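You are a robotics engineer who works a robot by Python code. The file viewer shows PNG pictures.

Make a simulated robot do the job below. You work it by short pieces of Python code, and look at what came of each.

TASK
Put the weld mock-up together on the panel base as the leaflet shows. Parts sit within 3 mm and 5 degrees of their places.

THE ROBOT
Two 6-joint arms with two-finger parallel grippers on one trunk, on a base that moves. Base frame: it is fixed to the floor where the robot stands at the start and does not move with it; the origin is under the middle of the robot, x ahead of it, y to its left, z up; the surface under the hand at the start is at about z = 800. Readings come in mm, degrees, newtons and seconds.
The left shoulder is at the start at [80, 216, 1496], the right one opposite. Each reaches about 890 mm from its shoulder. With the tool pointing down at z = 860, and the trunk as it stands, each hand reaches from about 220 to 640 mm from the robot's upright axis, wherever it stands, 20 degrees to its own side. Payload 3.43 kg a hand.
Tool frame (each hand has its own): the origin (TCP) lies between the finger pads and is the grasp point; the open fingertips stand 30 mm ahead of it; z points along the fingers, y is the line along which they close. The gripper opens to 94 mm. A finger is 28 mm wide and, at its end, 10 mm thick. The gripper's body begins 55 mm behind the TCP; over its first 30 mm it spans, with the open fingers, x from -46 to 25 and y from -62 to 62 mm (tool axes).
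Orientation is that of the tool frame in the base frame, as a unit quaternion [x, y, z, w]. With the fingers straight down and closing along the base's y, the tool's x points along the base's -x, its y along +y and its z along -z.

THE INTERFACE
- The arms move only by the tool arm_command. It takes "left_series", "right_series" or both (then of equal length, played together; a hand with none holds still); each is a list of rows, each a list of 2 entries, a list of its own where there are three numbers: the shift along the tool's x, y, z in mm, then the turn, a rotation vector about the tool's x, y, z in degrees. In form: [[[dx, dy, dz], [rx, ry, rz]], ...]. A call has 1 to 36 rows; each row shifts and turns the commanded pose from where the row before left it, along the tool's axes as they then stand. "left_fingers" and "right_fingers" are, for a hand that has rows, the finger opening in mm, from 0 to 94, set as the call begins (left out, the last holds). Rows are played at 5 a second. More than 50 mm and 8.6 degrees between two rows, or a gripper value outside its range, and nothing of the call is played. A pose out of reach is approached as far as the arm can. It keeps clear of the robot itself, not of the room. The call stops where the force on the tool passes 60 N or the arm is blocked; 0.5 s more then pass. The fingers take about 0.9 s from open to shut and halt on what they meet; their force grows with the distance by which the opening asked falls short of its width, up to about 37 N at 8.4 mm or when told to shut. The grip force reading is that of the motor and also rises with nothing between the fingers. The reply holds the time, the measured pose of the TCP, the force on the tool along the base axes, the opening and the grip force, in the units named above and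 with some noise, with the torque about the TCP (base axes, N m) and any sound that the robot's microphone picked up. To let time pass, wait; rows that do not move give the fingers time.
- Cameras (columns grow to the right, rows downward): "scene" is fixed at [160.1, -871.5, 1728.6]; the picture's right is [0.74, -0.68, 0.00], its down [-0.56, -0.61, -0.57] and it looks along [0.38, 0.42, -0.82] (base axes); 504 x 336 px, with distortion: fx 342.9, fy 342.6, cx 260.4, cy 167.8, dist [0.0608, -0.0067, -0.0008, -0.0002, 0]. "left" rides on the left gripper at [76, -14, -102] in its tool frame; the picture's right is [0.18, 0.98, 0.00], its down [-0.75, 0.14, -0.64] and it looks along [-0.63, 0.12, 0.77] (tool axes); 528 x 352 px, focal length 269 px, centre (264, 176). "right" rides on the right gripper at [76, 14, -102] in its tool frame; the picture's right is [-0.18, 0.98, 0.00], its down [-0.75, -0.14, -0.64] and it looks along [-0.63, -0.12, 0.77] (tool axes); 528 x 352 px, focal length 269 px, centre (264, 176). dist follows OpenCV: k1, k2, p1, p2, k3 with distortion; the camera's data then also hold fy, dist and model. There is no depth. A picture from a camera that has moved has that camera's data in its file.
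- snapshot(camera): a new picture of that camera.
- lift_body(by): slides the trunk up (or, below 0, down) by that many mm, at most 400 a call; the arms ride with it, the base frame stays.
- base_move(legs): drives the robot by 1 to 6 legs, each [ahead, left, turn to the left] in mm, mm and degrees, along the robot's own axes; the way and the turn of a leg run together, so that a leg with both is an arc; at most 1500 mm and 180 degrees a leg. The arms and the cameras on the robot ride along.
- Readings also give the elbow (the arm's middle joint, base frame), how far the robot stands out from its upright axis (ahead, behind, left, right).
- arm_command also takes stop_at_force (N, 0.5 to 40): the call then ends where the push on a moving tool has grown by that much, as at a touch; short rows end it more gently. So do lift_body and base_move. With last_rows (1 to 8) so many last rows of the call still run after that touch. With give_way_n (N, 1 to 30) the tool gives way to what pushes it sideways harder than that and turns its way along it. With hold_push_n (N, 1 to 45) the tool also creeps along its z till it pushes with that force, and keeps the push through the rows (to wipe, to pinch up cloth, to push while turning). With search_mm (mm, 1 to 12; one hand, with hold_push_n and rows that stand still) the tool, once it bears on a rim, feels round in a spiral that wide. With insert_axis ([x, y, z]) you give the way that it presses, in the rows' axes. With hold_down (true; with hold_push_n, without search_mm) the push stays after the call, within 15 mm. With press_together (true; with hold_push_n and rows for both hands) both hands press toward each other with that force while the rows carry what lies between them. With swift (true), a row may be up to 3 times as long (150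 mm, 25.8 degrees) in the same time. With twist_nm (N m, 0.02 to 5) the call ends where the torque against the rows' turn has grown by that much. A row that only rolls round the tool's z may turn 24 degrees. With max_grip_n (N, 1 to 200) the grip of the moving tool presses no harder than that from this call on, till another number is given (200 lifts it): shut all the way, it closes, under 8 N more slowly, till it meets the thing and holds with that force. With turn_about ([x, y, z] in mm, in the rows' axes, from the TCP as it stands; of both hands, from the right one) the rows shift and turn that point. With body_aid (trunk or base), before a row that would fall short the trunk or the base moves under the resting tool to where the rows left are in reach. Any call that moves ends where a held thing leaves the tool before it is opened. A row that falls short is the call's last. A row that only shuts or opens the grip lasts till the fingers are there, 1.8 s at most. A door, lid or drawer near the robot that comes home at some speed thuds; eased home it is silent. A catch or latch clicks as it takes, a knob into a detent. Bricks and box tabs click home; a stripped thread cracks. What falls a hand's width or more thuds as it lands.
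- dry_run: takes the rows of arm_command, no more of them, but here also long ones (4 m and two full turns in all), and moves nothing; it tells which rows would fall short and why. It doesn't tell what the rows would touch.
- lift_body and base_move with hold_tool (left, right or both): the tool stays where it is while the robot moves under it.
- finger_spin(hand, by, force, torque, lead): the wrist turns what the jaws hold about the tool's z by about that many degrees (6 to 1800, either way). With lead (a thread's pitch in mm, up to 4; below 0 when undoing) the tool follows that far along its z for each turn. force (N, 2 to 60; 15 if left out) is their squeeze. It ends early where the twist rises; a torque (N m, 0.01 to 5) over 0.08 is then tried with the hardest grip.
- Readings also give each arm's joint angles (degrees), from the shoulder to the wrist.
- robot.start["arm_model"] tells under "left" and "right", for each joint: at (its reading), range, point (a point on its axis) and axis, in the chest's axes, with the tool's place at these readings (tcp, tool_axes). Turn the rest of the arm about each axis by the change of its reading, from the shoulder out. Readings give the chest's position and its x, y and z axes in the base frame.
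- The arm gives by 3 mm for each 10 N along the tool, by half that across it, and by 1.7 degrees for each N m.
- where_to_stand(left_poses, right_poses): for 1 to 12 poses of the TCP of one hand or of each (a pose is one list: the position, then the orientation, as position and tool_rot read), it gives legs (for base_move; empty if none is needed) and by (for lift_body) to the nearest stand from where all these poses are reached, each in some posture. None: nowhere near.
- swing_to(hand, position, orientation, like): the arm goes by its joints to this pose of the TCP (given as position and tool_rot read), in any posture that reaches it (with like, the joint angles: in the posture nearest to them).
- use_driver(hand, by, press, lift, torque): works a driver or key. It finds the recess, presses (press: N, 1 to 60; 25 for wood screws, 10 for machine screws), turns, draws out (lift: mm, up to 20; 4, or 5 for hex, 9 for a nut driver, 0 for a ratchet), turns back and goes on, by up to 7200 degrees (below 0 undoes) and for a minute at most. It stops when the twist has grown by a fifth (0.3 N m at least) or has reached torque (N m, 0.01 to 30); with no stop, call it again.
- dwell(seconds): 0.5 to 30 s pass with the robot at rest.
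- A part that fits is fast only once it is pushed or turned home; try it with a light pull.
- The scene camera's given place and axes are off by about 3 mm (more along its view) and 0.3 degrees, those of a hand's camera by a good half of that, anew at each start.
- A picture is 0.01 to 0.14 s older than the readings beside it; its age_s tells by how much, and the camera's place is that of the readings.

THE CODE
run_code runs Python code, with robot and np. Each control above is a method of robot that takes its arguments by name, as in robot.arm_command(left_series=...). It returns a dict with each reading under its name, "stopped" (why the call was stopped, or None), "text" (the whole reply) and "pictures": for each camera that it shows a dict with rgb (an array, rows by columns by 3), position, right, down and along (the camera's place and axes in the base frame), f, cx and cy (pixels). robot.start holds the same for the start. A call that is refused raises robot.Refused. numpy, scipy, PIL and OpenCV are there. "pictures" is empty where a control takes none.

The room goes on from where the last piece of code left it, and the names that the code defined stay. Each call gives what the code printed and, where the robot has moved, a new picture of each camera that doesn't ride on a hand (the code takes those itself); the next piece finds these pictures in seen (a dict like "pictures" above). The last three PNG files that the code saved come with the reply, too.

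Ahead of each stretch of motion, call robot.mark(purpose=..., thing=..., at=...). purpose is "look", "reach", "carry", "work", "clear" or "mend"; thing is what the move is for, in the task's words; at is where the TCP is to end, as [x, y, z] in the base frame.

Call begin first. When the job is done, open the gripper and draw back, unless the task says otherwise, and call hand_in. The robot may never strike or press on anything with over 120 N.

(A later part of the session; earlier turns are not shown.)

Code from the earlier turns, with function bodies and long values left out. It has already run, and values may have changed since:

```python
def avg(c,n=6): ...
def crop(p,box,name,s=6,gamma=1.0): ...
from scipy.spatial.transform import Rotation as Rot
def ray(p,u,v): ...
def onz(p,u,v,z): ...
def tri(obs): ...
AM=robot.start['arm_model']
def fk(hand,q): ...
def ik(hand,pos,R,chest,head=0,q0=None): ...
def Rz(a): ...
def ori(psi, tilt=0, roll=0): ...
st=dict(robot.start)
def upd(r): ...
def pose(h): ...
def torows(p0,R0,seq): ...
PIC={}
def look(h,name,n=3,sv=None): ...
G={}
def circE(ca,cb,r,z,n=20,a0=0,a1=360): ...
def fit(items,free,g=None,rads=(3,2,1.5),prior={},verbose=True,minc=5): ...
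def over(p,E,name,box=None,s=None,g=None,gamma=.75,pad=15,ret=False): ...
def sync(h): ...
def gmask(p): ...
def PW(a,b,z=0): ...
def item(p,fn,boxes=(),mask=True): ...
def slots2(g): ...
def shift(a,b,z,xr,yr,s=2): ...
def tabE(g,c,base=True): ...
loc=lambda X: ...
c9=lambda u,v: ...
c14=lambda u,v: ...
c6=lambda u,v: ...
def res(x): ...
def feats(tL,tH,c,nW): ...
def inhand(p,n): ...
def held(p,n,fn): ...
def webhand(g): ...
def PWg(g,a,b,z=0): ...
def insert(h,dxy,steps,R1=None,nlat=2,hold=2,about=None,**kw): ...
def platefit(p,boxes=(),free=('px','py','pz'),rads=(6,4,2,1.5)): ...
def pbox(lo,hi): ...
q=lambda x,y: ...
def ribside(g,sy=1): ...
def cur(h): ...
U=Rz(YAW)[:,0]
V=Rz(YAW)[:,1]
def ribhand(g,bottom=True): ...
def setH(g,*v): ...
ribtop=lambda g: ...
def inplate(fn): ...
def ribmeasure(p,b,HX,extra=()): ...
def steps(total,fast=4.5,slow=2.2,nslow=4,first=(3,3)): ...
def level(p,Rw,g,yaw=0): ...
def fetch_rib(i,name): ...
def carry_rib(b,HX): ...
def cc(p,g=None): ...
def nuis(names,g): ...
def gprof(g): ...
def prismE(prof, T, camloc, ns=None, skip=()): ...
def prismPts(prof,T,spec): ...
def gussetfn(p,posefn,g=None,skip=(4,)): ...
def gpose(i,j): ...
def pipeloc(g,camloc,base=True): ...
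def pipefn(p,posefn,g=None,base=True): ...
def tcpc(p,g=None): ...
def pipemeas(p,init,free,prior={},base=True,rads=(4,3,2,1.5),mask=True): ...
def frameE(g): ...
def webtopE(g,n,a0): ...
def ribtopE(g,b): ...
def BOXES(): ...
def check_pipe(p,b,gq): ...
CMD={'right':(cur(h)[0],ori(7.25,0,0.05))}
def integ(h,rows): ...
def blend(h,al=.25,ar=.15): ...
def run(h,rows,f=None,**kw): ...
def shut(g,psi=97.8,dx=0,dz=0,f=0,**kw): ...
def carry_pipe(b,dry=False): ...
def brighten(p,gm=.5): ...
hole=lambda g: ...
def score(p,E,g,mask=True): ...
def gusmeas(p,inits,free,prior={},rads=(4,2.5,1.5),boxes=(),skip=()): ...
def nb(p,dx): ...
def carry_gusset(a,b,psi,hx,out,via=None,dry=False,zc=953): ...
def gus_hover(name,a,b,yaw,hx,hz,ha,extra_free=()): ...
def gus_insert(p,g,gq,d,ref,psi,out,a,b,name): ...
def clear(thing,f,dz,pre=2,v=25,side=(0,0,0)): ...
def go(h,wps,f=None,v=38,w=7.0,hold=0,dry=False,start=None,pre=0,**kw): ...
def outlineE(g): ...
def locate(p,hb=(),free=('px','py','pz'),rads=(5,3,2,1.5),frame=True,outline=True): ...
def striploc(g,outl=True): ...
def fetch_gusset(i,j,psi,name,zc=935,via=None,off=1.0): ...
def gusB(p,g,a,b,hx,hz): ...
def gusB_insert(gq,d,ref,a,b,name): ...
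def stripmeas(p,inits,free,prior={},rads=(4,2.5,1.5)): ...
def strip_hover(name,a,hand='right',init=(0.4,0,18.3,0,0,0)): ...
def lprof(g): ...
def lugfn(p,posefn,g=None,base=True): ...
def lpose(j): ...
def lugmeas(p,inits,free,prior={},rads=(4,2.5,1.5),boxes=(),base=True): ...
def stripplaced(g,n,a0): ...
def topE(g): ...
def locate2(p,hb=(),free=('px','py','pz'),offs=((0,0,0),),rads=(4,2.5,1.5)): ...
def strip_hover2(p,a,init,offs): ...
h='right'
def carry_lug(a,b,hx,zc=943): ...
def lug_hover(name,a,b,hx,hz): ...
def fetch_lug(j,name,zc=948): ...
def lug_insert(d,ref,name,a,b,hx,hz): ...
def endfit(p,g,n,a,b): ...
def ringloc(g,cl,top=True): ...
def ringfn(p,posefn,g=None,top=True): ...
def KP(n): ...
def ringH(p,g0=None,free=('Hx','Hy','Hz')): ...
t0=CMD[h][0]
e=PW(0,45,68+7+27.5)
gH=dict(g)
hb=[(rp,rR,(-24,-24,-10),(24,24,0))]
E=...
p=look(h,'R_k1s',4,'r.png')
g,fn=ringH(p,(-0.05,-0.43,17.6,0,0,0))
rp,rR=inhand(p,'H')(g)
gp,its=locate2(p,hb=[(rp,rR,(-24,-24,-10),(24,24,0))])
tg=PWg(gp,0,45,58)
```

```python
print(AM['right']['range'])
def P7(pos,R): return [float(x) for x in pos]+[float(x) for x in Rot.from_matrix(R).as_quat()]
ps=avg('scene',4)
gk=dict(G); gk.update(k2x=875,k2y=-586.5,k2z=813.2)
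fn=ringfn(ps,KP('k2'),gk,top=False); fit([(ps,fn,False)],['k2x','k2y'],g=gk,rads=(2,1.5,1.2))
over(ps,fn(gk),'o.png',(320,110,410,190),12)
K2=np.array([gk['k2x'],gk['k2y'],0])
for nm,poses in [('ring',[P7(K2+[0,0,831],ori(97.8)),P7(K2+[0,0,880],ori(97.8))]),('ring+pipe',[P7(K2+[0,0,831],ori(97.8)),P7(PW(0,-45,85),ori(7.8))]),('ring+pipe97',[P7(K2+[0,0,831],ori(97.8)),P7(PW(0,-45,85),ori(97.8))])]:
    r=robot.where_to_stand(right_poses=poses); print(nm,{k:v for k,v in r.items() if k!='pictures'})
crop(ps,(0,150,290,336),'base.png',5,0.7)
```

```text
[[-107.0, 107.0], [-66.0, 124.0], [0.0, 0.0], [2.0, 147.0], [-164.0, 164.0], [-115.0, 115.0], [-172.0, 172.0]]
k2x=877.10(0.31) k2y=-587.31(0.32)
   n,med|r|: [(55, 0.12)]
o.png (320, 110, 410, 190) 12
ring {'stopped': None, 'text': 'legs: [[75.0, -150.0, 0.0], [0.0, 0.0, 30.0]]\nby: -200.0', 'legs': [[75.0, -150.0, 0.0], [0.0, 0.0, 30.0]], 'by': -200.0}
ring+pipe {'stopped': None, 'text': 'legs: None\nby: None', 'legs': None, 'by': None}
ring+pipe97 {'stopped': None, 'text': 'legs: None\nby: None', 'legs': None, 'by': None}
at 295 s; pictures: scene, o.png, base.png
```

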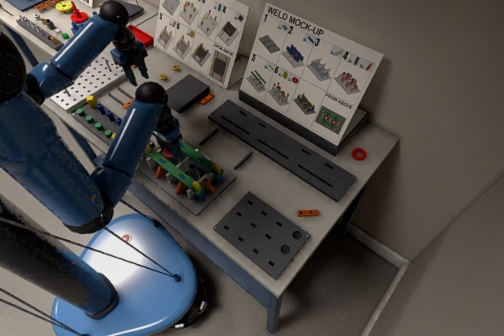

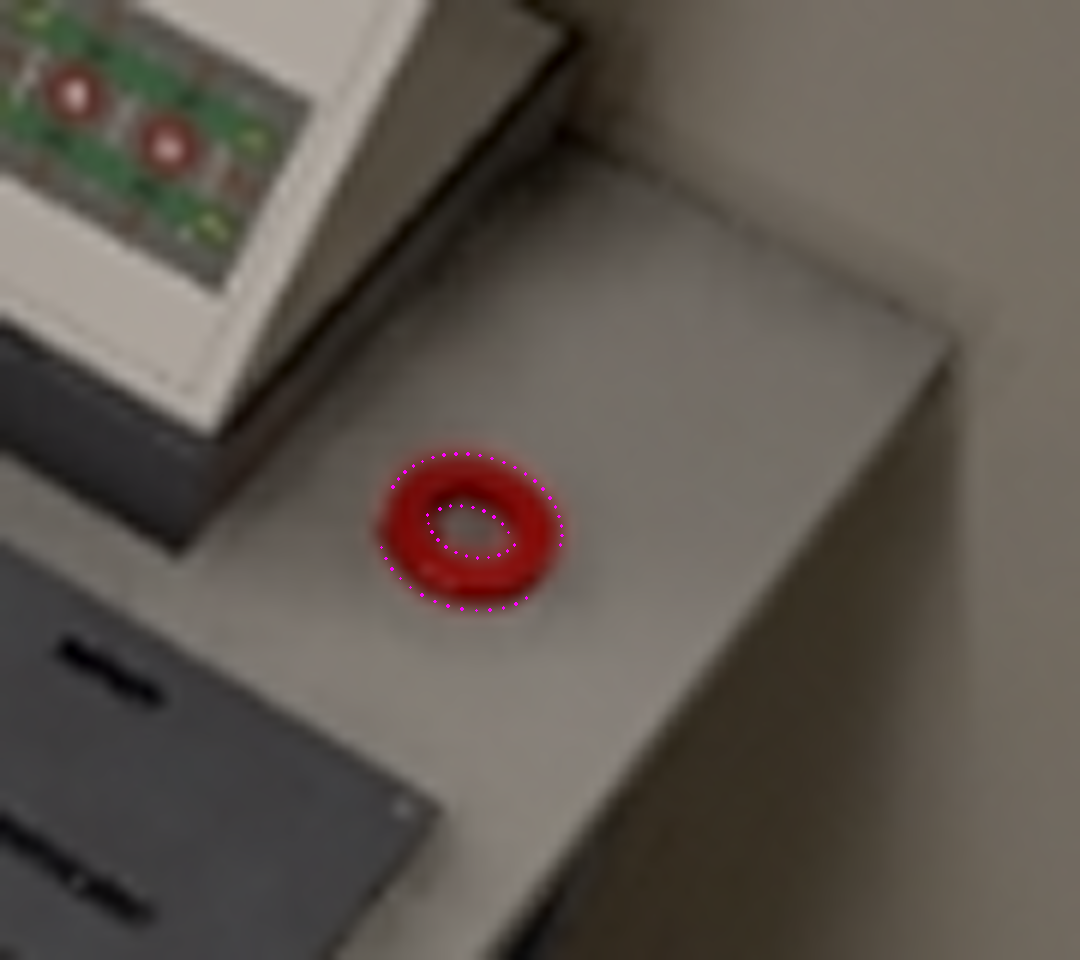

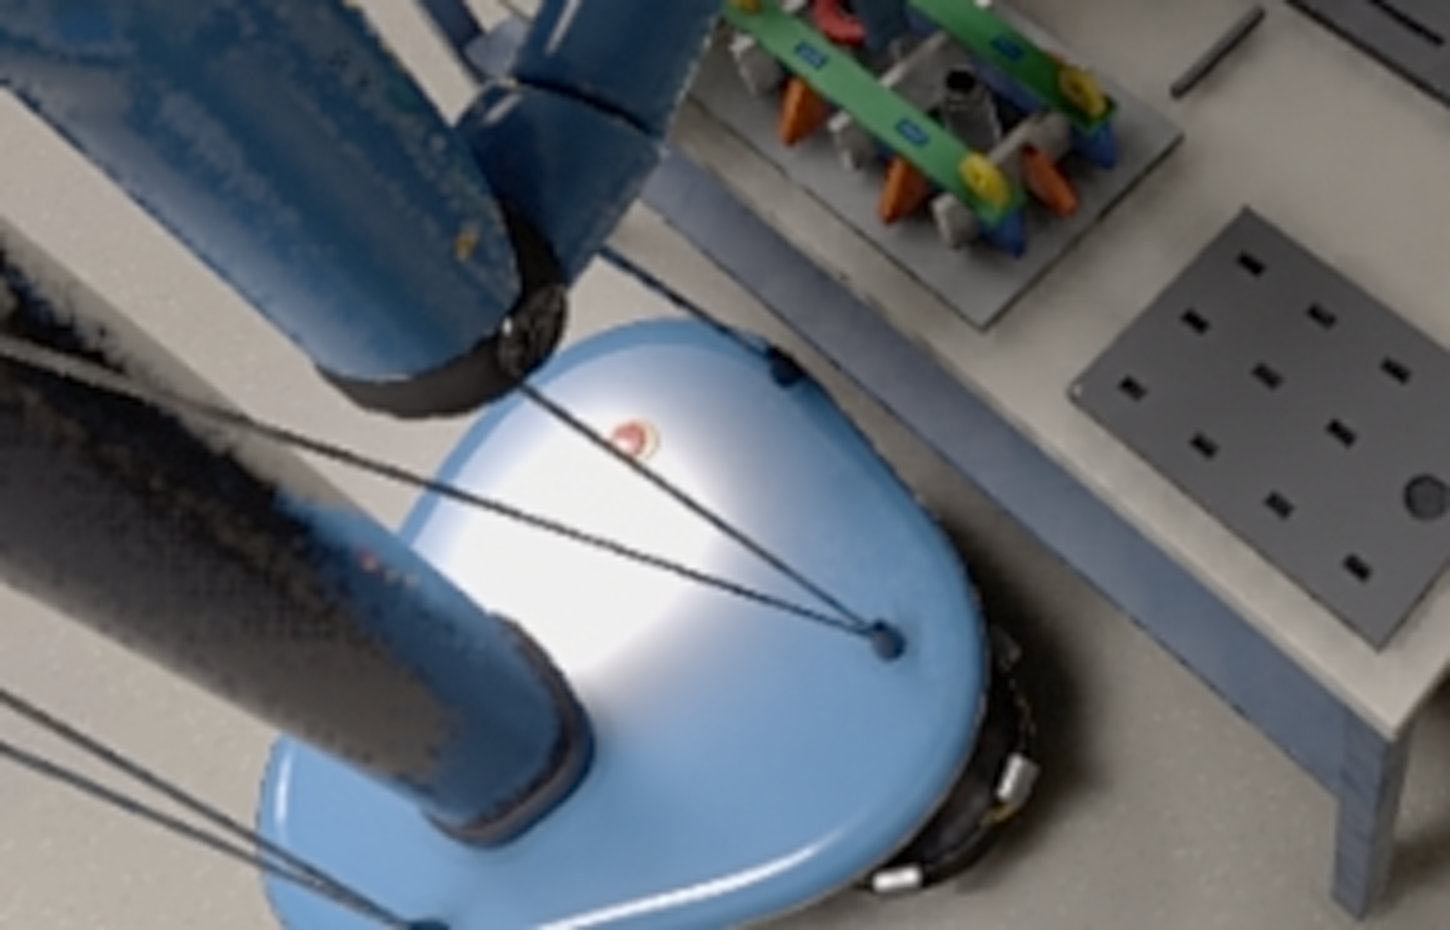

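```python
c=cc(ps); B=np.array([53.8,-148.6])
def S5(u,v,z): return onz(c,u/5,150+v/5,z)
for z in (150,200,250,300,350):
    print(z,[np.round(S5(u,v,z)[:2]-B) for u,v in [(885,640),(785,368),(430,928)]])
for z in (200,260):
    print('outline',z,[tuple(np.round(S5(u,v,z)[:2]-B).astype(int)) for u,v in [(262,800),(400,535),(470,420),(560,340),(660,318),(760,335),(850,420),(930,510),(975,590),(988,680),(965,770),(900,850),(800,910)]])
for z in (60,100):print('wheel',z,[tuple(np.round(S5(u,v,z)[:2]-B).astype(int)) for u,v in [(1020,650),(1037,765),(1010,820),(900,892)]])
print('leg foot',[np.round(S5(u,v,0)) for u,v in [(1335,900),(1362,918),(1383,880)]])
print('table corner',S5(1395,735,803.4),S5(1000,400,803.4),S5(700,160,803.4))
# leaflet box right edge
def S12(u,v,z): return onz(c,320+u/12,110+v/12,z)
print('box foot',S12(178,558,803.4),S12(565,130,803.4),'box top',S12(212,437,850),S12(580,38,850),'table far corner',S12(958,345,803.4),'rack corner',S12(440,808,820))
```

```text
150 [array([ 156., -110.]), array([238., 183.]), array([-248.,  -50.])]
200 [array([ 154., -130.]), array([234., 154.]), array([-236.,  -71.])]
250 [array([ 152., -149.]), array([230., 126.]), array([-225.,  -92.])]
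300 [array([ 151., -168.]), array([225.,  97.]), array([-214., -113.])]
350 [array([ 149., -188.]), array([221.,  69.]), array([-203., -135.])]
outline 200 [(np.int64(-291), np.int64(113)), (np.int64(-109), np.int64(249)), (np.int64(-11), np.int64(310)), (np.int64(91), np.int64(329)), (np.int64(174), np.int64(284)), (np.int64(235), np.int64(201)), (np.int64(249), np.int64(66)), (np.int64(252), np.int64(-59)), (np.int64(238), np.int64(-148)), (np.int64(200), np.int64(-220)), (np.int64(141), np.int64(-266)), (np.int64(66), np.int64(-280)), (np.int64(-18), np.int64(-262))]
outline 260 [(np.int64(-276), np.int64(81)), (np.int64(-101), np.int64(211)), (np.int64(-6), np.int64(270)), (np.int64(92), np.int64(288)), (np.int64(172), np.int64(245)), (np.int64(230), np.int64(165)), (np.int64(243), np.int64(35)), (np.int64(247), np.int64(-85)), (np.int64(233), np.int64(-170)), (np.int64(196), np.int64(-239)), (np.int64(140), np.int64(-284)), (np.int64(67), np.int64(-298)), (np.int64(-13), np.int64(-280))]
wheel 60 [(np.int64(247), np.int64(-172)), (np.int64(195), np.int64(-267)), (np.int64(149), np.int64(-287)), (np.int64(42), np.int64(-268))]
wheel 100 [(np.int64(244), np.int64(-185)), (np.int64(193), np.int64(-277)), (np.int64(148), np.int64(-298)), (np.int64(44), np.int64(-279))]
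leg foot [array([ 382., -678.,    0.]), array([ 390., -706.,   -0.]), array([ 426., -696.,    0.])]
table corner [ 355.02 -733.72  803.4 ] [ 317.3  -442.44  803.4 ] [ 278.07 -179.3   803.4 ]
box foot [ 813.87 -536.17  803.4 ] [1022.77 -510.19  803.4 ] box top [ 819.53 -532.53  850.  ] [1011.77 -509.08  850.  ] table far corner [1037.28 -638.69  803.4 ] rack corner [ 789.35 -642.61  820.  ]
at 295 s; pictures: none, as the robot has not moved
```

```python
ph=cc(PIC['R_l4end'])
def plane(cam,a,b):
    n=np.cross(ray(cam,*a),ray(cam,*b)); n/=np.linalg.norm(n); return n,n@np.array(cam['position'])
def s5(u,v): return (u/5,150+v/5)
def h3(u,v): return (u/3,v/3)
SC={'FR1':(s5(885,640),s5(520,385)),'FR2':(s5(885,640),s5(0,345)),'FL':(s5(785,368),s5(605,255))}
HC={'a':(h3(1083,80),h3(1584,305)),'b':(h3(1083,92),h3(1584,450)),'c':(h3(1067,540),h3(1145,630)),'d':(h3(1067,590),h3(1097,637))}
for s,hh in [('FR1','a'),('FR1','b'),('FR2','a'),('FR2','b'),('FL','c'),('FL','d')]:
    n1,d1=plane(c,*SC[s]); n2,d2=plane(ph,*HC[hh])
    print(s,hh,[np.round(np.linalg.solve([n1[:2],n2[:2]],[d1-n1[2]*z,d2-n2[2]*z])-B) for z in(250,700,800,1100)])
for cx,cy,th in [(160,-345,40),(150,-350,45),(140,-360,45),(150,-345,40),(130,-375,50)]:
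    out=[]
    for z in (831,880,930):
        q,e,el=ik('right',K2+[0,0,z],ori(97.8),[cx,cy,1435],th); out.append((round(e,1),np.round(q[[0,1,3,5,6]]).tolist()))
    sh=np.array([cx,cy,0])+Rz(th)@[80,-216,0]
    print(cx,cy,th,'leg',round(np.hypot(382-cx,-678-cy)),'r',round(np.linalg.norm(sh-K2)),out,np.round(el))
```

```text
FR1 a [array([ 156., -164.]), array([ 100., -174.]), array([  87., -176.]), array([  49., -182.])]
FR1 b [array([ 158., -172.]), array([  91., -140.]), array([  76., -132.]), array([  31., -110.])]
FR2 a [array([ 162., -167.]), array([  43., -149.]), array([  16., -146.]), array([ -64., -134.])]
FR2 b [array([ 169., -179.]), array([  9., -88.]), array([-27., -67.]), array([-134.,   -7.])]
FL c [array([238.,  95.]), array([142.,  53.]), array([120.,  43.]), array([56., 15.])]
FL d [array([250.,  52.]), array([118., 139.]), array([ 89., 159.]), array([  1., 217.])]
160 -345 40 leg 400 r 533 [(np.float64(0.0), [54.0, 35.0, 39.0, -74.0, -112.0]), (np.float64(0.0), [54.0, 31.0, 55.0, -86.0, -112.0]), (np.float64(0.0), [54.0, 30.0, 66.0, -96.0, -112.0])] [ 567. -510. 1140.]
150 -350 45 leg 402 r 537 [(np.float64(0.0), [60.0, 36.0, 36.0, -73.0, -113.0]), (np.float64(0.0), [60.0, 32.0, 53.0, -85.0, -113.0]), (np.float64(0.0), [60.0, 31.0, 64.0, -95.0, -113.0])] [ 569. -503. 1143.]
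140 -360 45 leg 400 r 544 [(np.float64(0.0), [59.0, 39.0, 31.0, -70.0, -112.0]), (np.float64(0.0), [59.0, 34.0, 50.0, -84.0, -112.0]), (np.float64(0.0), [59.0, 32.0, 62.0, -94.0, -112.0])] [ 567. -510. 1149.]
150 -345 40 leg 406 r 542 [(np.float64(0.0), [54.0, 39.0, 32.0, -71.0, -111.0]), (np.float64(0.0), [54.0, 33.0, 51.0, -84.0, -111.0]), (np.float64(0.0), [54.0, 32.0, 62.0, -94.0, -111.0])] [ 567. -512. 1147.]
130 -375 50 leg 394 r 547 [(np.float64(0.0), [64.0, 41.0, 28.0, -69.0, -112.0]), (np.float64(0.0), [64.0, 35.0, 49.0, -83.0, -112.0]), (np.float64(0.0), [64.0, 33.0, 61.0, -94.0, -112.0])] [ 568. -509. 1151.]
at 295 s; pictures: none, as the robot has not moved
```

```python
print([(k,np.round(v['position']).astype(int).tolist()) for k,v in list(PIC.items())[-32:]])
for z in (200,250,300): print(z,[np.round(onz(ph,*h3(*uv),z)[:2]-B) for uv in [(1470,97),(1270,392)]])
print('rear right tri',tri([(c,*s5(430,928)),(ph,*h3(1470,97))]) if True else '')
```

```text
[('R44', [384, -195, 968]), ('R45', [497, -515, 971]), ('R46', [398, -286, 988]), ('R47', [394, -284, 968]), ('R48', [535, -328, 945]), ('R49', [360, -336, 1013]), ('R50', [359, -335, 998]), ('R34b', [266, -303, 988]), ('R51', [370, -573, 958]), ('L5', [486, 206, 1008]), ('L6', [493, 207, 937]), ('L7', [417, -176, 1012]), ('L8', [419, -173, 995]), ('R52', [370, -573, 958]), ('R53', [371, -573, 958]), ('R54', [425, -218, 1028]), ('R55', [426, -219, 1014]), ('R56', [379, -628, 958]), ('R57', [347, -229, 1027]), ('R58', [346, -229, 1014]), ('R59', [384, -683, 958]), ('R60', [454, -432, 1027]), ('R61', [455, -432, 1013]), ('R62', [393, -738, 958]), ('R63', [376, -443, 1028]), ('R64', [375, -441, 1012]), ('R_l4end', [375, -441, 1012]), ('R_k1', [489, -456, 976]), ('R_k1g', [491, -456, 936]), ('R_k1h', [490, -456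, 936]), ('R_k1i', [321, -204, 1023]), ('R_k1s', [319, -206, 1005])]
200 [array([-287.,  -89.]), array([-205.,  213.])]
250 [array([-250., -102.]), array([-173.,  182.])]
300 [array([-212., -114.]), array([-140.,  151.])]
rear right tri (array([-160.75, -261.6 ,  297.28]), [array([0.2, 0.1]), array([0. , 0.3])])
at 295 s; pictures: none, as the robot has not moved
```

```python
crop(PIC['R62'],(0,0,528,352),'a.png',3,0.7)
crop(PIC['R57'],(0,0,528,352),'b.png',3,0.7)
pl=look('left','Lnow',3); crop(pl,(0,0,528,352),'c.png',3,0.7)
```

```text
at 295 s; pictures: a.png, b.png, c.png
```

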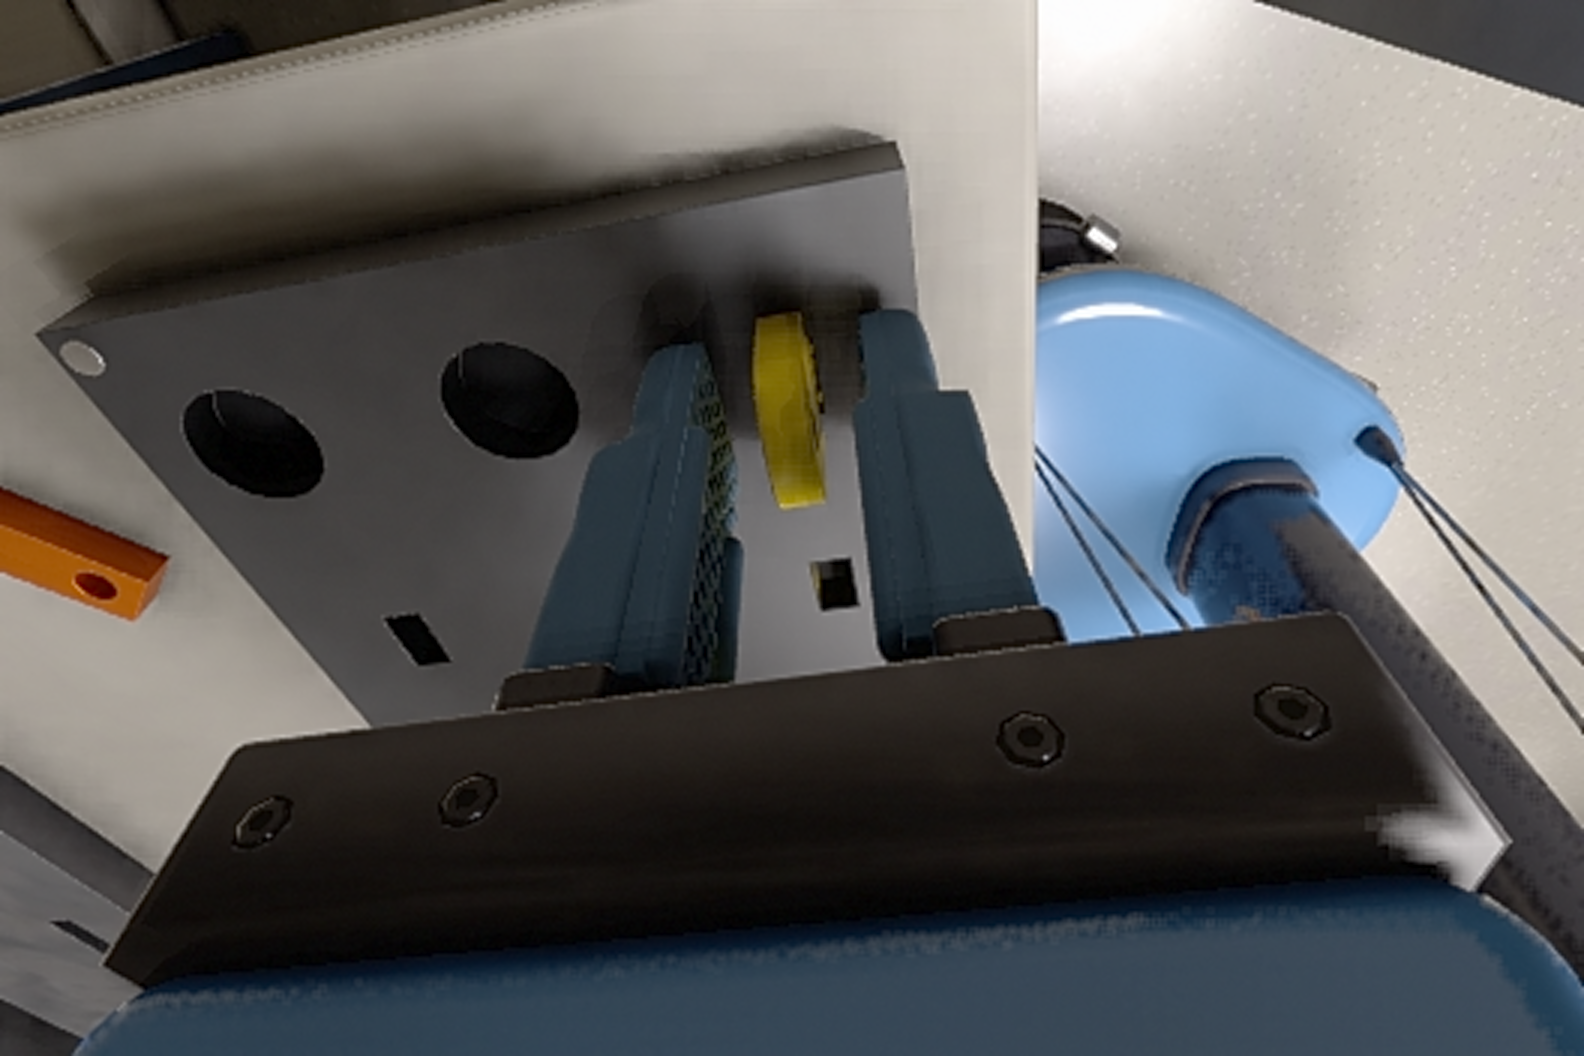

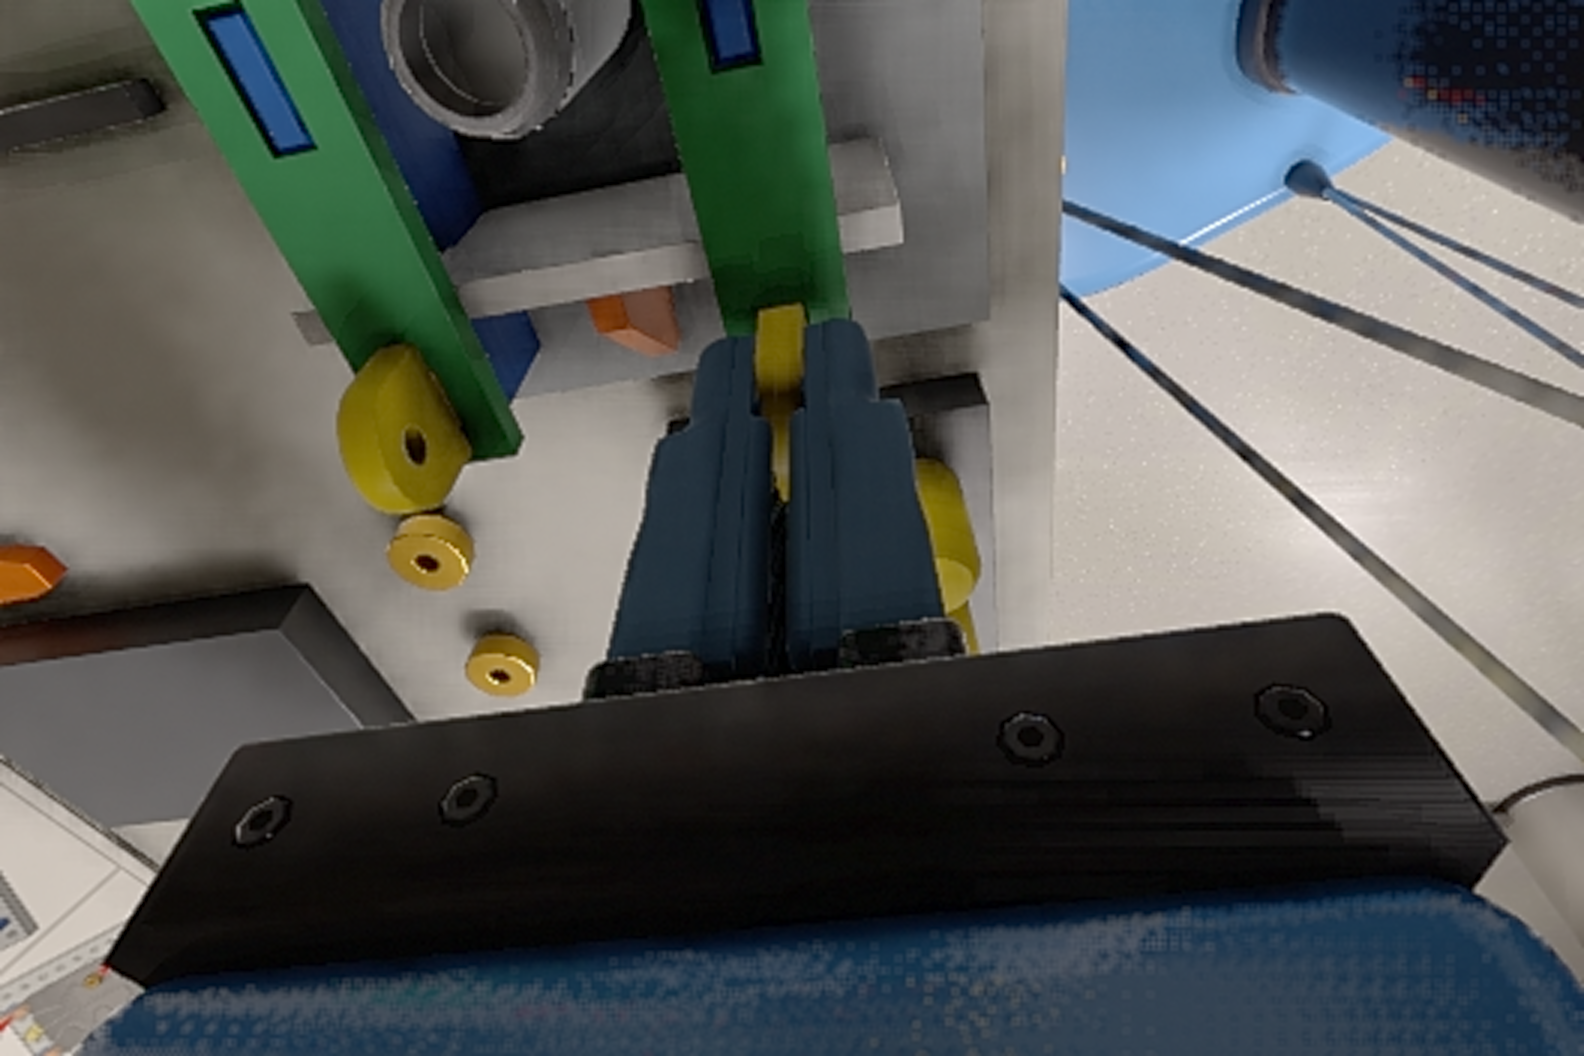

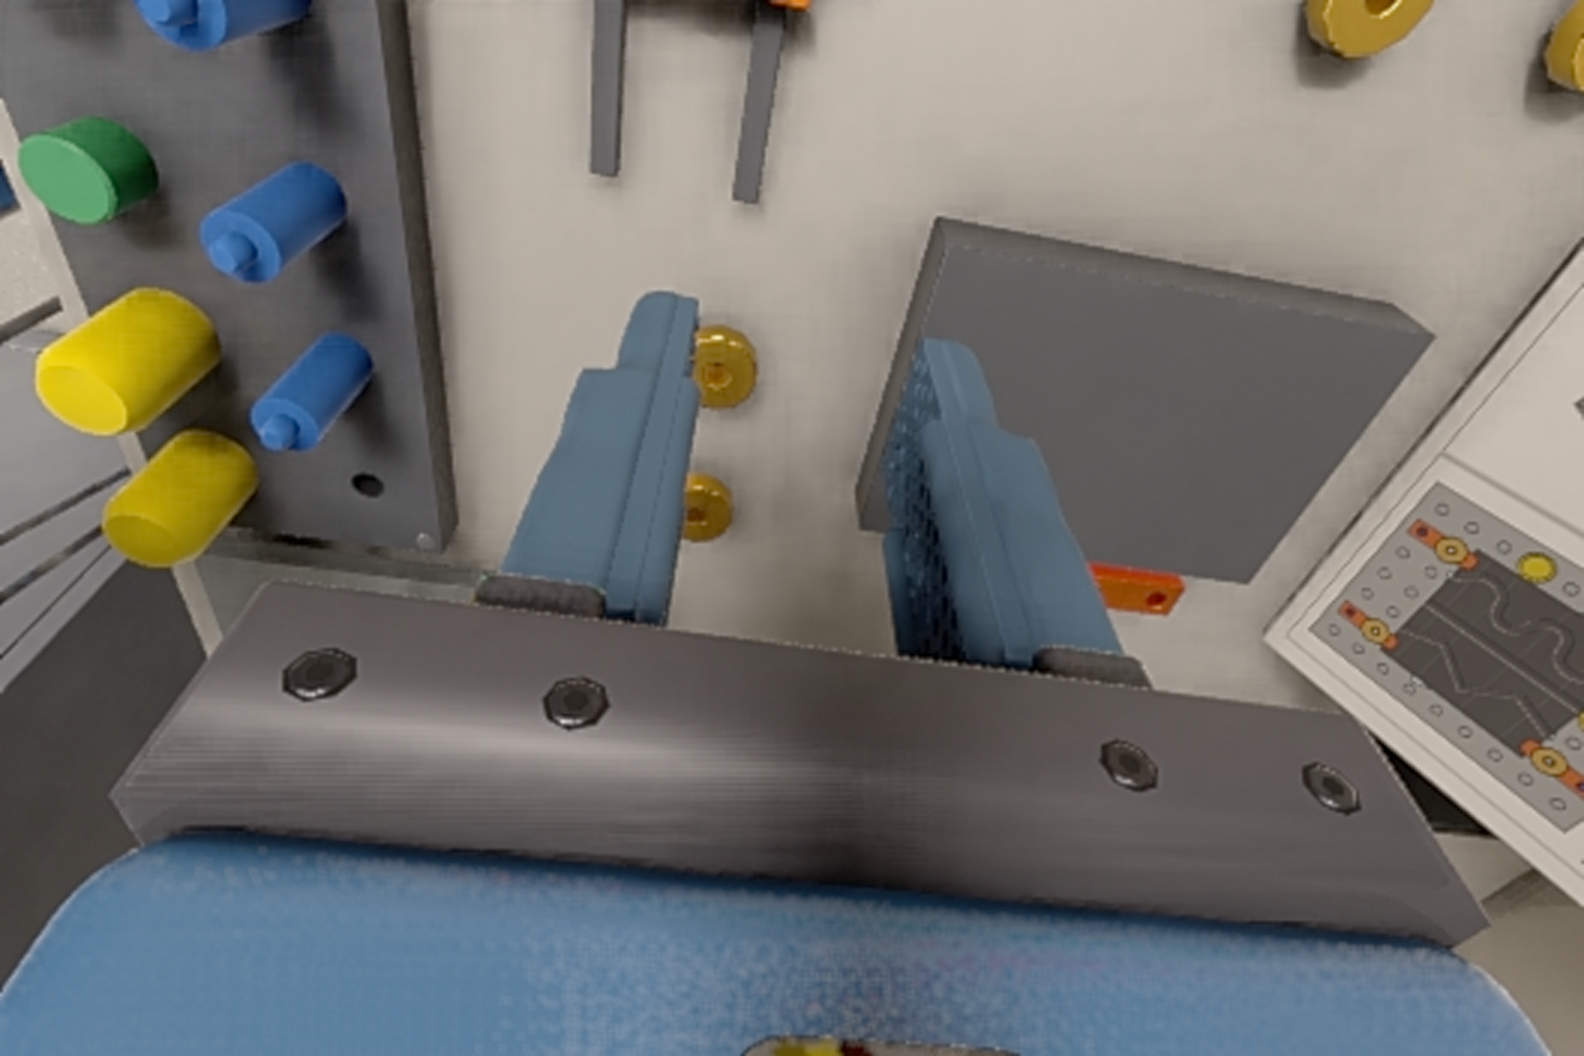

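```python
p62=cc(PIC['R62']); p57=cc(PIC['R57'])
H62={'e':(h3(1036,445),h3(1188,628)),'f':(h3(1036,465),h3(1138,635))}
H57={'g':(h3(1063,205),h3(1584,412)),'h':(h3(1060,288),h3(1584,745))}
def line(pls):
    out=[];res=0
    for z in (300,700,800):
        A=np.array([n[:2] for n,d in pls]); b=np.array([d-n[2]*z for n,d in pls]); x=np.linalg.lstsq(A,b,rcond=None)[0]; out.append(np.round(x-B).tolist()); res=max(res,np.abs(A@x-b).max())
    return out,round(res,1)
for s in ('FR1','FR2'):
    for a in 'ab':
        for e in 'ef': print(s,a,e,line([plane(c,*SC[s]),plane(ph,*HC[a]),plane(p62,*H62[e])]))
for a in 'cd':
    for e in 'gh': print('FL',a,e,line([plane(c,*SC['FL']),plane(ph,*HC[a]),plane(p57,*H57[e])]),line([plane(ph,*HC[a]),plane(p57,*H57[e])]))
```

```text
FR1 a e ([[149.0, -166.0], [90.0, -180.0], [76.0, -183.0]], np.float64(21.4))
FR1 a f ([[150.0, -165.0], [104.0, -173.0], [93.0, -175.0]], np.float64(7.5))
FR1 b e ([[150.0, -169.0], [81.0, -153.0], [64.0, -148.0]], np.float64(33.6))
FR1 b f ([[152.0, -169.0], [91.0, -140.0], [75.0, -132.0]], np.float64(1.0))
FR2 a e ([[147.0, -165.0], [43.0, -149.0], [17.0, -146.0]], np.float64(1.8))
FR2 a f ([[150.0, -165.0], [76.0, -161.0], [57.0, -160.0]], np.float64(29.8))
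FR2 b e ([[150.0, -169.0], [2.0, -87.0], [-35.0, -66.0]], np.float64(9.1))
FR2 b f ([[152.0, -170.0], [43.0, -107.0], [16.0, -91.0]], np.float64(28.0))
FL c g ([[222.0, 102.0], [142.0, 51.0], [123.0, 38.0]], np.float64(2.9)) ([[215.0, 106.0], [144.0, 50.0], [126.0, 36.0]], np.float64(0.0))
FL c h ([[223.0, 102.0], [121.0, 107.0], [95.0, 108.0]], np.float64(19.5)) ([[203.0, 121.0], [27.0, 199.0], [-17.0, 218.0]], np.float64(0.0))
FL d g ([[219.0, 102.0], [154.0, 52.0], [138.0, 39.0]], np.float64(19.7)) ([[206.0, 110.0], [181.0, 35.0], [174.0, 17.0]], np.float64(0.0))
FL d h ([[219.0, 103.0], [126.0, 119.0], [103.0, 123.0]], np.float64(7.6)) ([[195.0, 128.0], [138.0, 107.0], [123.0, 102.0]], np.float64(0.0))
at 295 s; pictures: none, as the robot has not moved
```

```python
def boxE(t,R,lo,hi,n=12):
    out=[]
    for ax in range(3):
        o=[i for i in range(3) if i!=ax]
        for s in (0,1):
            for u in (0,1):
                for k in np.linspace(0,1,n):
                    q=np.zeros(3); q[ax]=lo[ax]+k*(hi[ax]-lo[ax]); q[o[0]]=(lo,hi)[s][o[0]]; q[o[1]]=(lo,hi)[u][o[1]]; out.append(np.r_[t+R@q,R[:,ax]])
    return np.array(out)
ps=avg('scene',8)
tl,Rl=pose('left'); tr,Rr=pose('right')
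E=np.vstack([boxE(tl,Rl,(-46,-62,-85),(25,62,-55)),boxE(tr,Rr,(-46,-62,-85),(25,62,-55))])
over(ps,E,'o.png',(85,0,205,160),8)
crop(ps,(85,0,205,160),'a.png',8,0.6)
print(fk('right',np.zeros(7)))
for k in ('point','axis','tcp'): print(k,np.round(np.array(AM['right'][k]),1).tolist())
```

```text
o.png (85, 0, 205, 160) 8
(array([  79.88, -215.56, -884.75]), array([[-1., -0.,  0.],
       [-0.,  1., -0.],
       [-0., -0., -1.]]), array([ 116.81, -215.53, -362.2 ]))
point [[79.7, -215.4, 102.1], [79.7, -215.5, 0.3], [96.5, -233.0, -105.7], [160.7, -299.9, -344.8], [235.3, -377.6, -335.5], [370.9, -518.9, -244.5], [370.9, -518.9, -314.5]]
axis [[0.0, -0.0, -1.0], [-0.7, -0.7, -0.0], [0.0, 0.0, 0.0], [-0.7, -0.7, -0.0], [0.6, -0.7, 0.4], [-0.7, -0.7, 0.0], [0.0, -0.0, -1.0]]
tcp [370.9, -519.0, -449.5]
at 295 s; pictures: o.png, a.png
```

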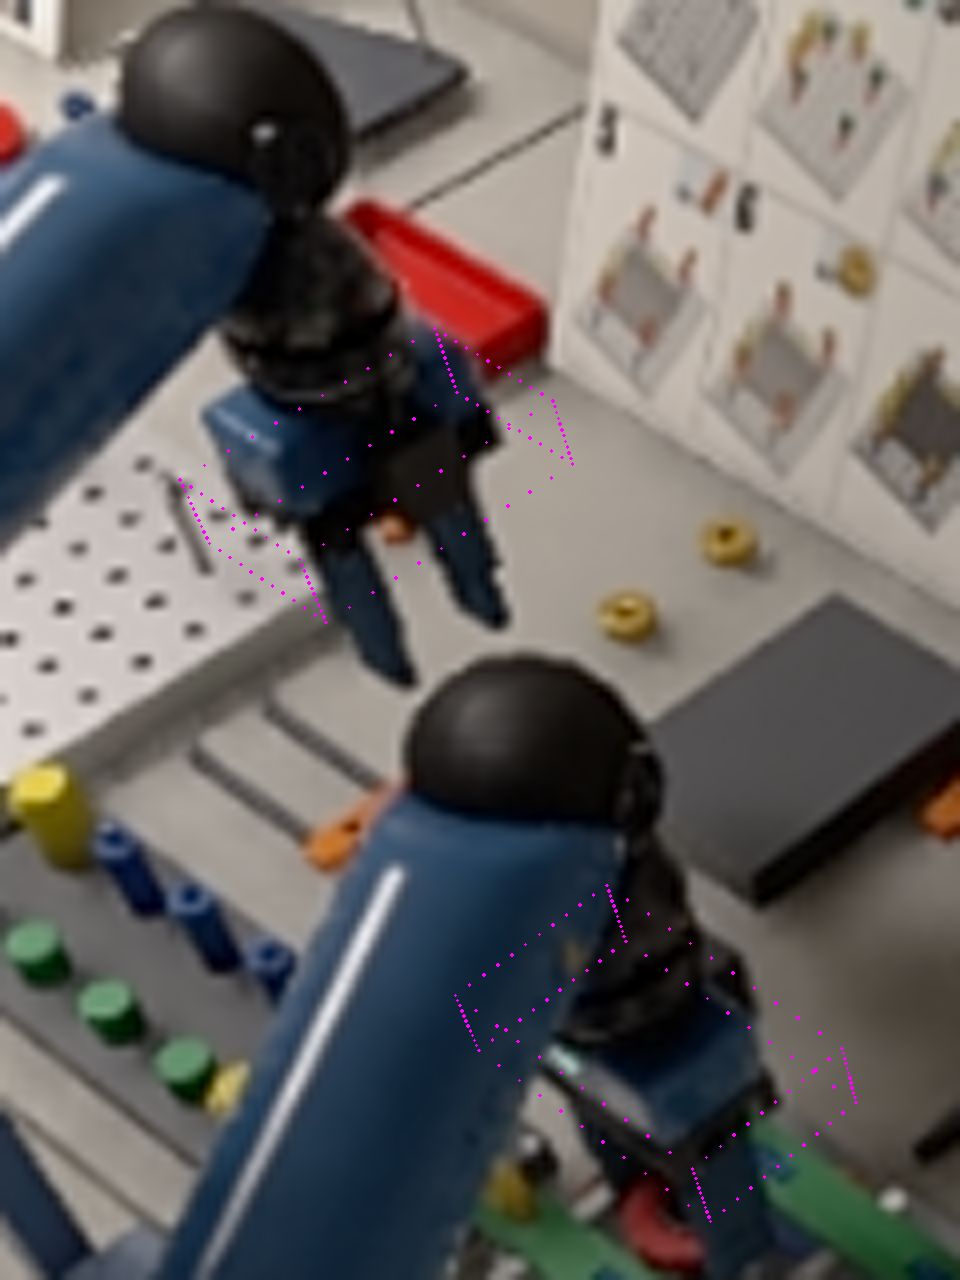

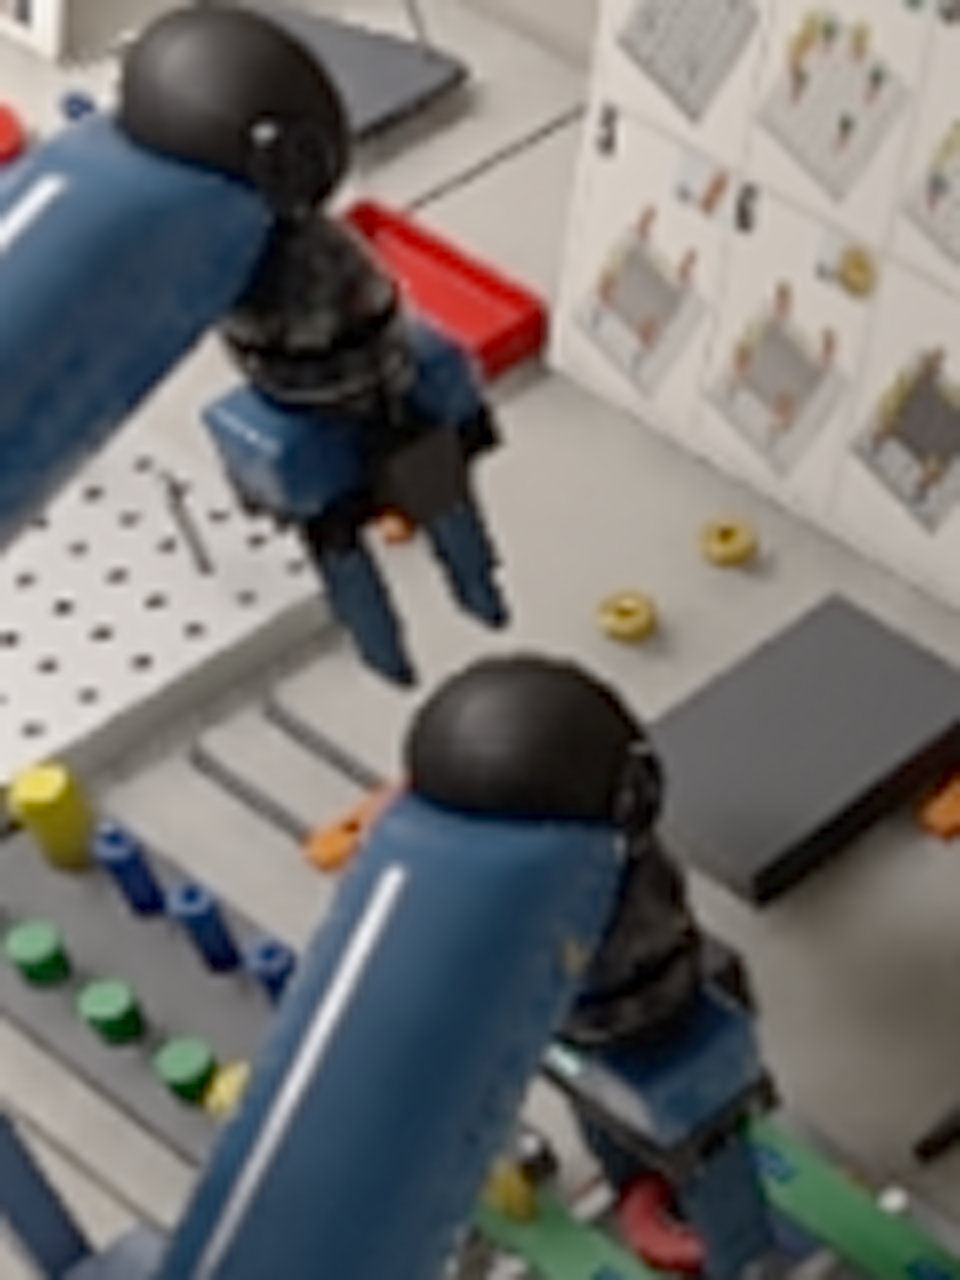

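```python
CAB=np.array([(80,-134),(25,-147),(129,42),(110,122)])
def virt(stand,cz,pos,R):
    cx,cy,th=stand; ch=np.array(st['chest position']); Rr_=Rz(-th)
    return ch+Rr_@(np.array(pos,float)-[cx,cy,cz]),Rr_@R
def vdry(stand,cz,wps):
    w=[virt(stand,cz,*x) for x in wps]; p0,R0=CMD[h]
    rows=torows(p0,R0,w); return robot.dry_run(right_series=rows)['text'].replace('\n',' ')[:230]
for stand in [(162,-345,10),(158,-345,15),(162,-345,20),(163,-345,25),(155,-355,20)]:
    cx,cy,th=stand; sh=np.array([cx,cy,0])+Rz(th)@[80,-216,0]
    cab=max((np.array([cx,cy,0])+Rz(th)@[*q,0])@U for q in CAB)
    for cz in range(1435,1250,-5):
        q,e,el=ik('right',K2+[0,0,831]-5*V,ori(97.8),[cx,cy,cz],th,q0=[30,40,0,40,0,-70,-100])
        if e<.1 and q[3]>28: break
    lh=np.array([cx,cy,0])+Rz(th)@[426,230,0]
    print(stand,'leg',round(np.hypot(382-cx,-678-cy)),'cable gap',round(256.5-cab),'r ring',round(np.linalg.norm(sh-K2)),'chest',cz,'r pipe',round(np.linalg.norm((sh-PW(0,-45,0))[:2])),'left',np.round(lh[:2]))
    for cz2 in (1435,1480):
        q,e,el=ik('right',PW(0,-45,128),ori(7.8),[cx,cy,cz2],th)
        print('    ',cz2,round(e,1),np.round(q),vdry(stand,cz2,[(PW(20,-65,130),ori(7.8)),(PW(0,-45,105),ori(7.8)),(PW(0,-45,84),ori(7.8))]))
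```

```text
(162, -345, 10) leg 399 cable gap 15 r ring 600 chest 1345 r pipe 279 left [542. -45.]
     1435 0.0 [ -52.  -11.    0.  122.    0. -111.   54.] every row is in reach
     1480 0.0 [ -52.  -12.    0.  115.    0. -103.   54.] every row is in reach
(158, -345, 15) leg 401 cable gap 24 r ring 588 chest 1365 r pipe 263 left [510. -13.]
     1435 0.0 [ -48.  -13.    0.  124.    0. -111.   55.] every row is in reach
     1480 0.0 [ -48.  -15.    0.  117.    0. -102.   55.] every row is in reach
(162, -345, 20) leg 399 cable gap 25 r ring 570 chest 1395 r pipe 244 left [484.  17.]
     1435 0.0 [ -46.  -17.    0.  126.    0. -110.   58.] every row is in reach
     1480 0.0 [ -46.  -18.    0.  119.    0. -101.   58.] every row is in reach
(163, -345, 25) leg 399 cable gap 25 r ring 556 chest 1420 r pipe 225 left [452.  43.]
     1435 0.0 [ -43.  -20.    0.  129.    0. -109.   60.] every row is in reach
     1480 0.0 [ -43.  -21.    0.  121.    0. -101.   60.] every row is in reach
(155, -355, 20) leg 395 cable gap 34 r ring 576 chest 1390 r pipe 256 left [477.   7.]
     1435 0.0 [ -46.  -15.    0.  125.    0. -110.   58.] every row is in reach
     1480 0.0 [ -46.  -16.    0.  118.    0. -102.   58.] every row is in reach
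at 295 s; pictures: scene
```

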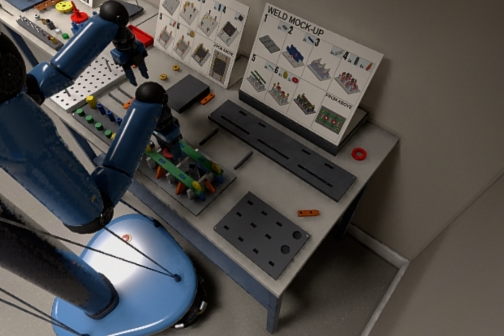

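```python
clear('first red ring',64,46)
p=look(h,'R_k1c',3,'r.png')
assert cur(h)[0][2]>944
x0,y0,th0=st['robot x, y, heading']; tgt=np.array([160,-345]); dth=27-th0
d=Rz(-th0-dth/2)@np.r_[tgt-[x0,y0],0]/(2*np.sin(np.radians(dth/2))/np.radians(dth))
print(d,dth)
robot.mark(purpose='reach',thing='second red ring, behind the rack',at=[877.,-587.,831.])
r=upd(robot.base_move(legs=[[float(d[0]),float(d[1]),float(dth)]])); print(r['text'])
for hh in ('left','right'): sync(hh); CMD[hh]=cur(hh)
ps=avg('scene',4); crop(ps,(0,0,504,336),'s_all.png',3,0.8)
```

```text
right t=296.9 [ 396.65 -209.28  948.07] ypr [ 7.69  0.26 -0.3 ] F [-1.2, 0.4, -0.4] T [0.0, -0.01, 0.03] open 63.9 gf 0.1 stop: None
    meas-cmd [-0.19  0.22 -0.83] [-0.16 -0.27 -0.18]
[  58.34 -217.7     0.  ] 27.2
time: 299.2
left_position: [434.6, 51.1, 952.5]
left_tool_rot: [0.461, 0.887, 0.002, 0.0]
left_wrist_force: [0.0, 0.1, -0.2]
left_torque: [0.03, 0.01, -0.03]
left_opening: 37.9
left_gripper_force: 0.1
left_joint angles: [2.7, -0.1, 0.0, 112.5, 0.0, -112.2, -84.8]
left_elbow: [168.0, -101.0, 1073.9]
right_position: [493.8, -242.1, 948.7]
right_tool_rot: [-0.301, 0.954, -0.001, 0.003]
right_wrist_force: [0.7, -0.6, -0.2]
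right_torque: [0.0, -0.01, 0.01]
right_opening: 63.9
right_gripper_force: 0.1
right_joint angles: [-31.4, -6.4, 0.0, 118.1, -0.4, -111.6, 23.5]
right_elbow: [330.6, -506.0, 1071.4]
trunk travel left (down, up): [-767.0, 73.0]
robot x, y, heading: [164.1, -348.5, 27.0]
stands out: [475.0, 366.0, 360.0, 351.0]
chest position: [164.3, -348.5, 1435.9]
chest axes: [[0.8893, 0.4572, -0.0004], [-0.4572, 0.8893, 0.0016], [0.0011, -0.0012, 1.0]]
at 299 s; pictures: scene, r.png, s_all.png
```

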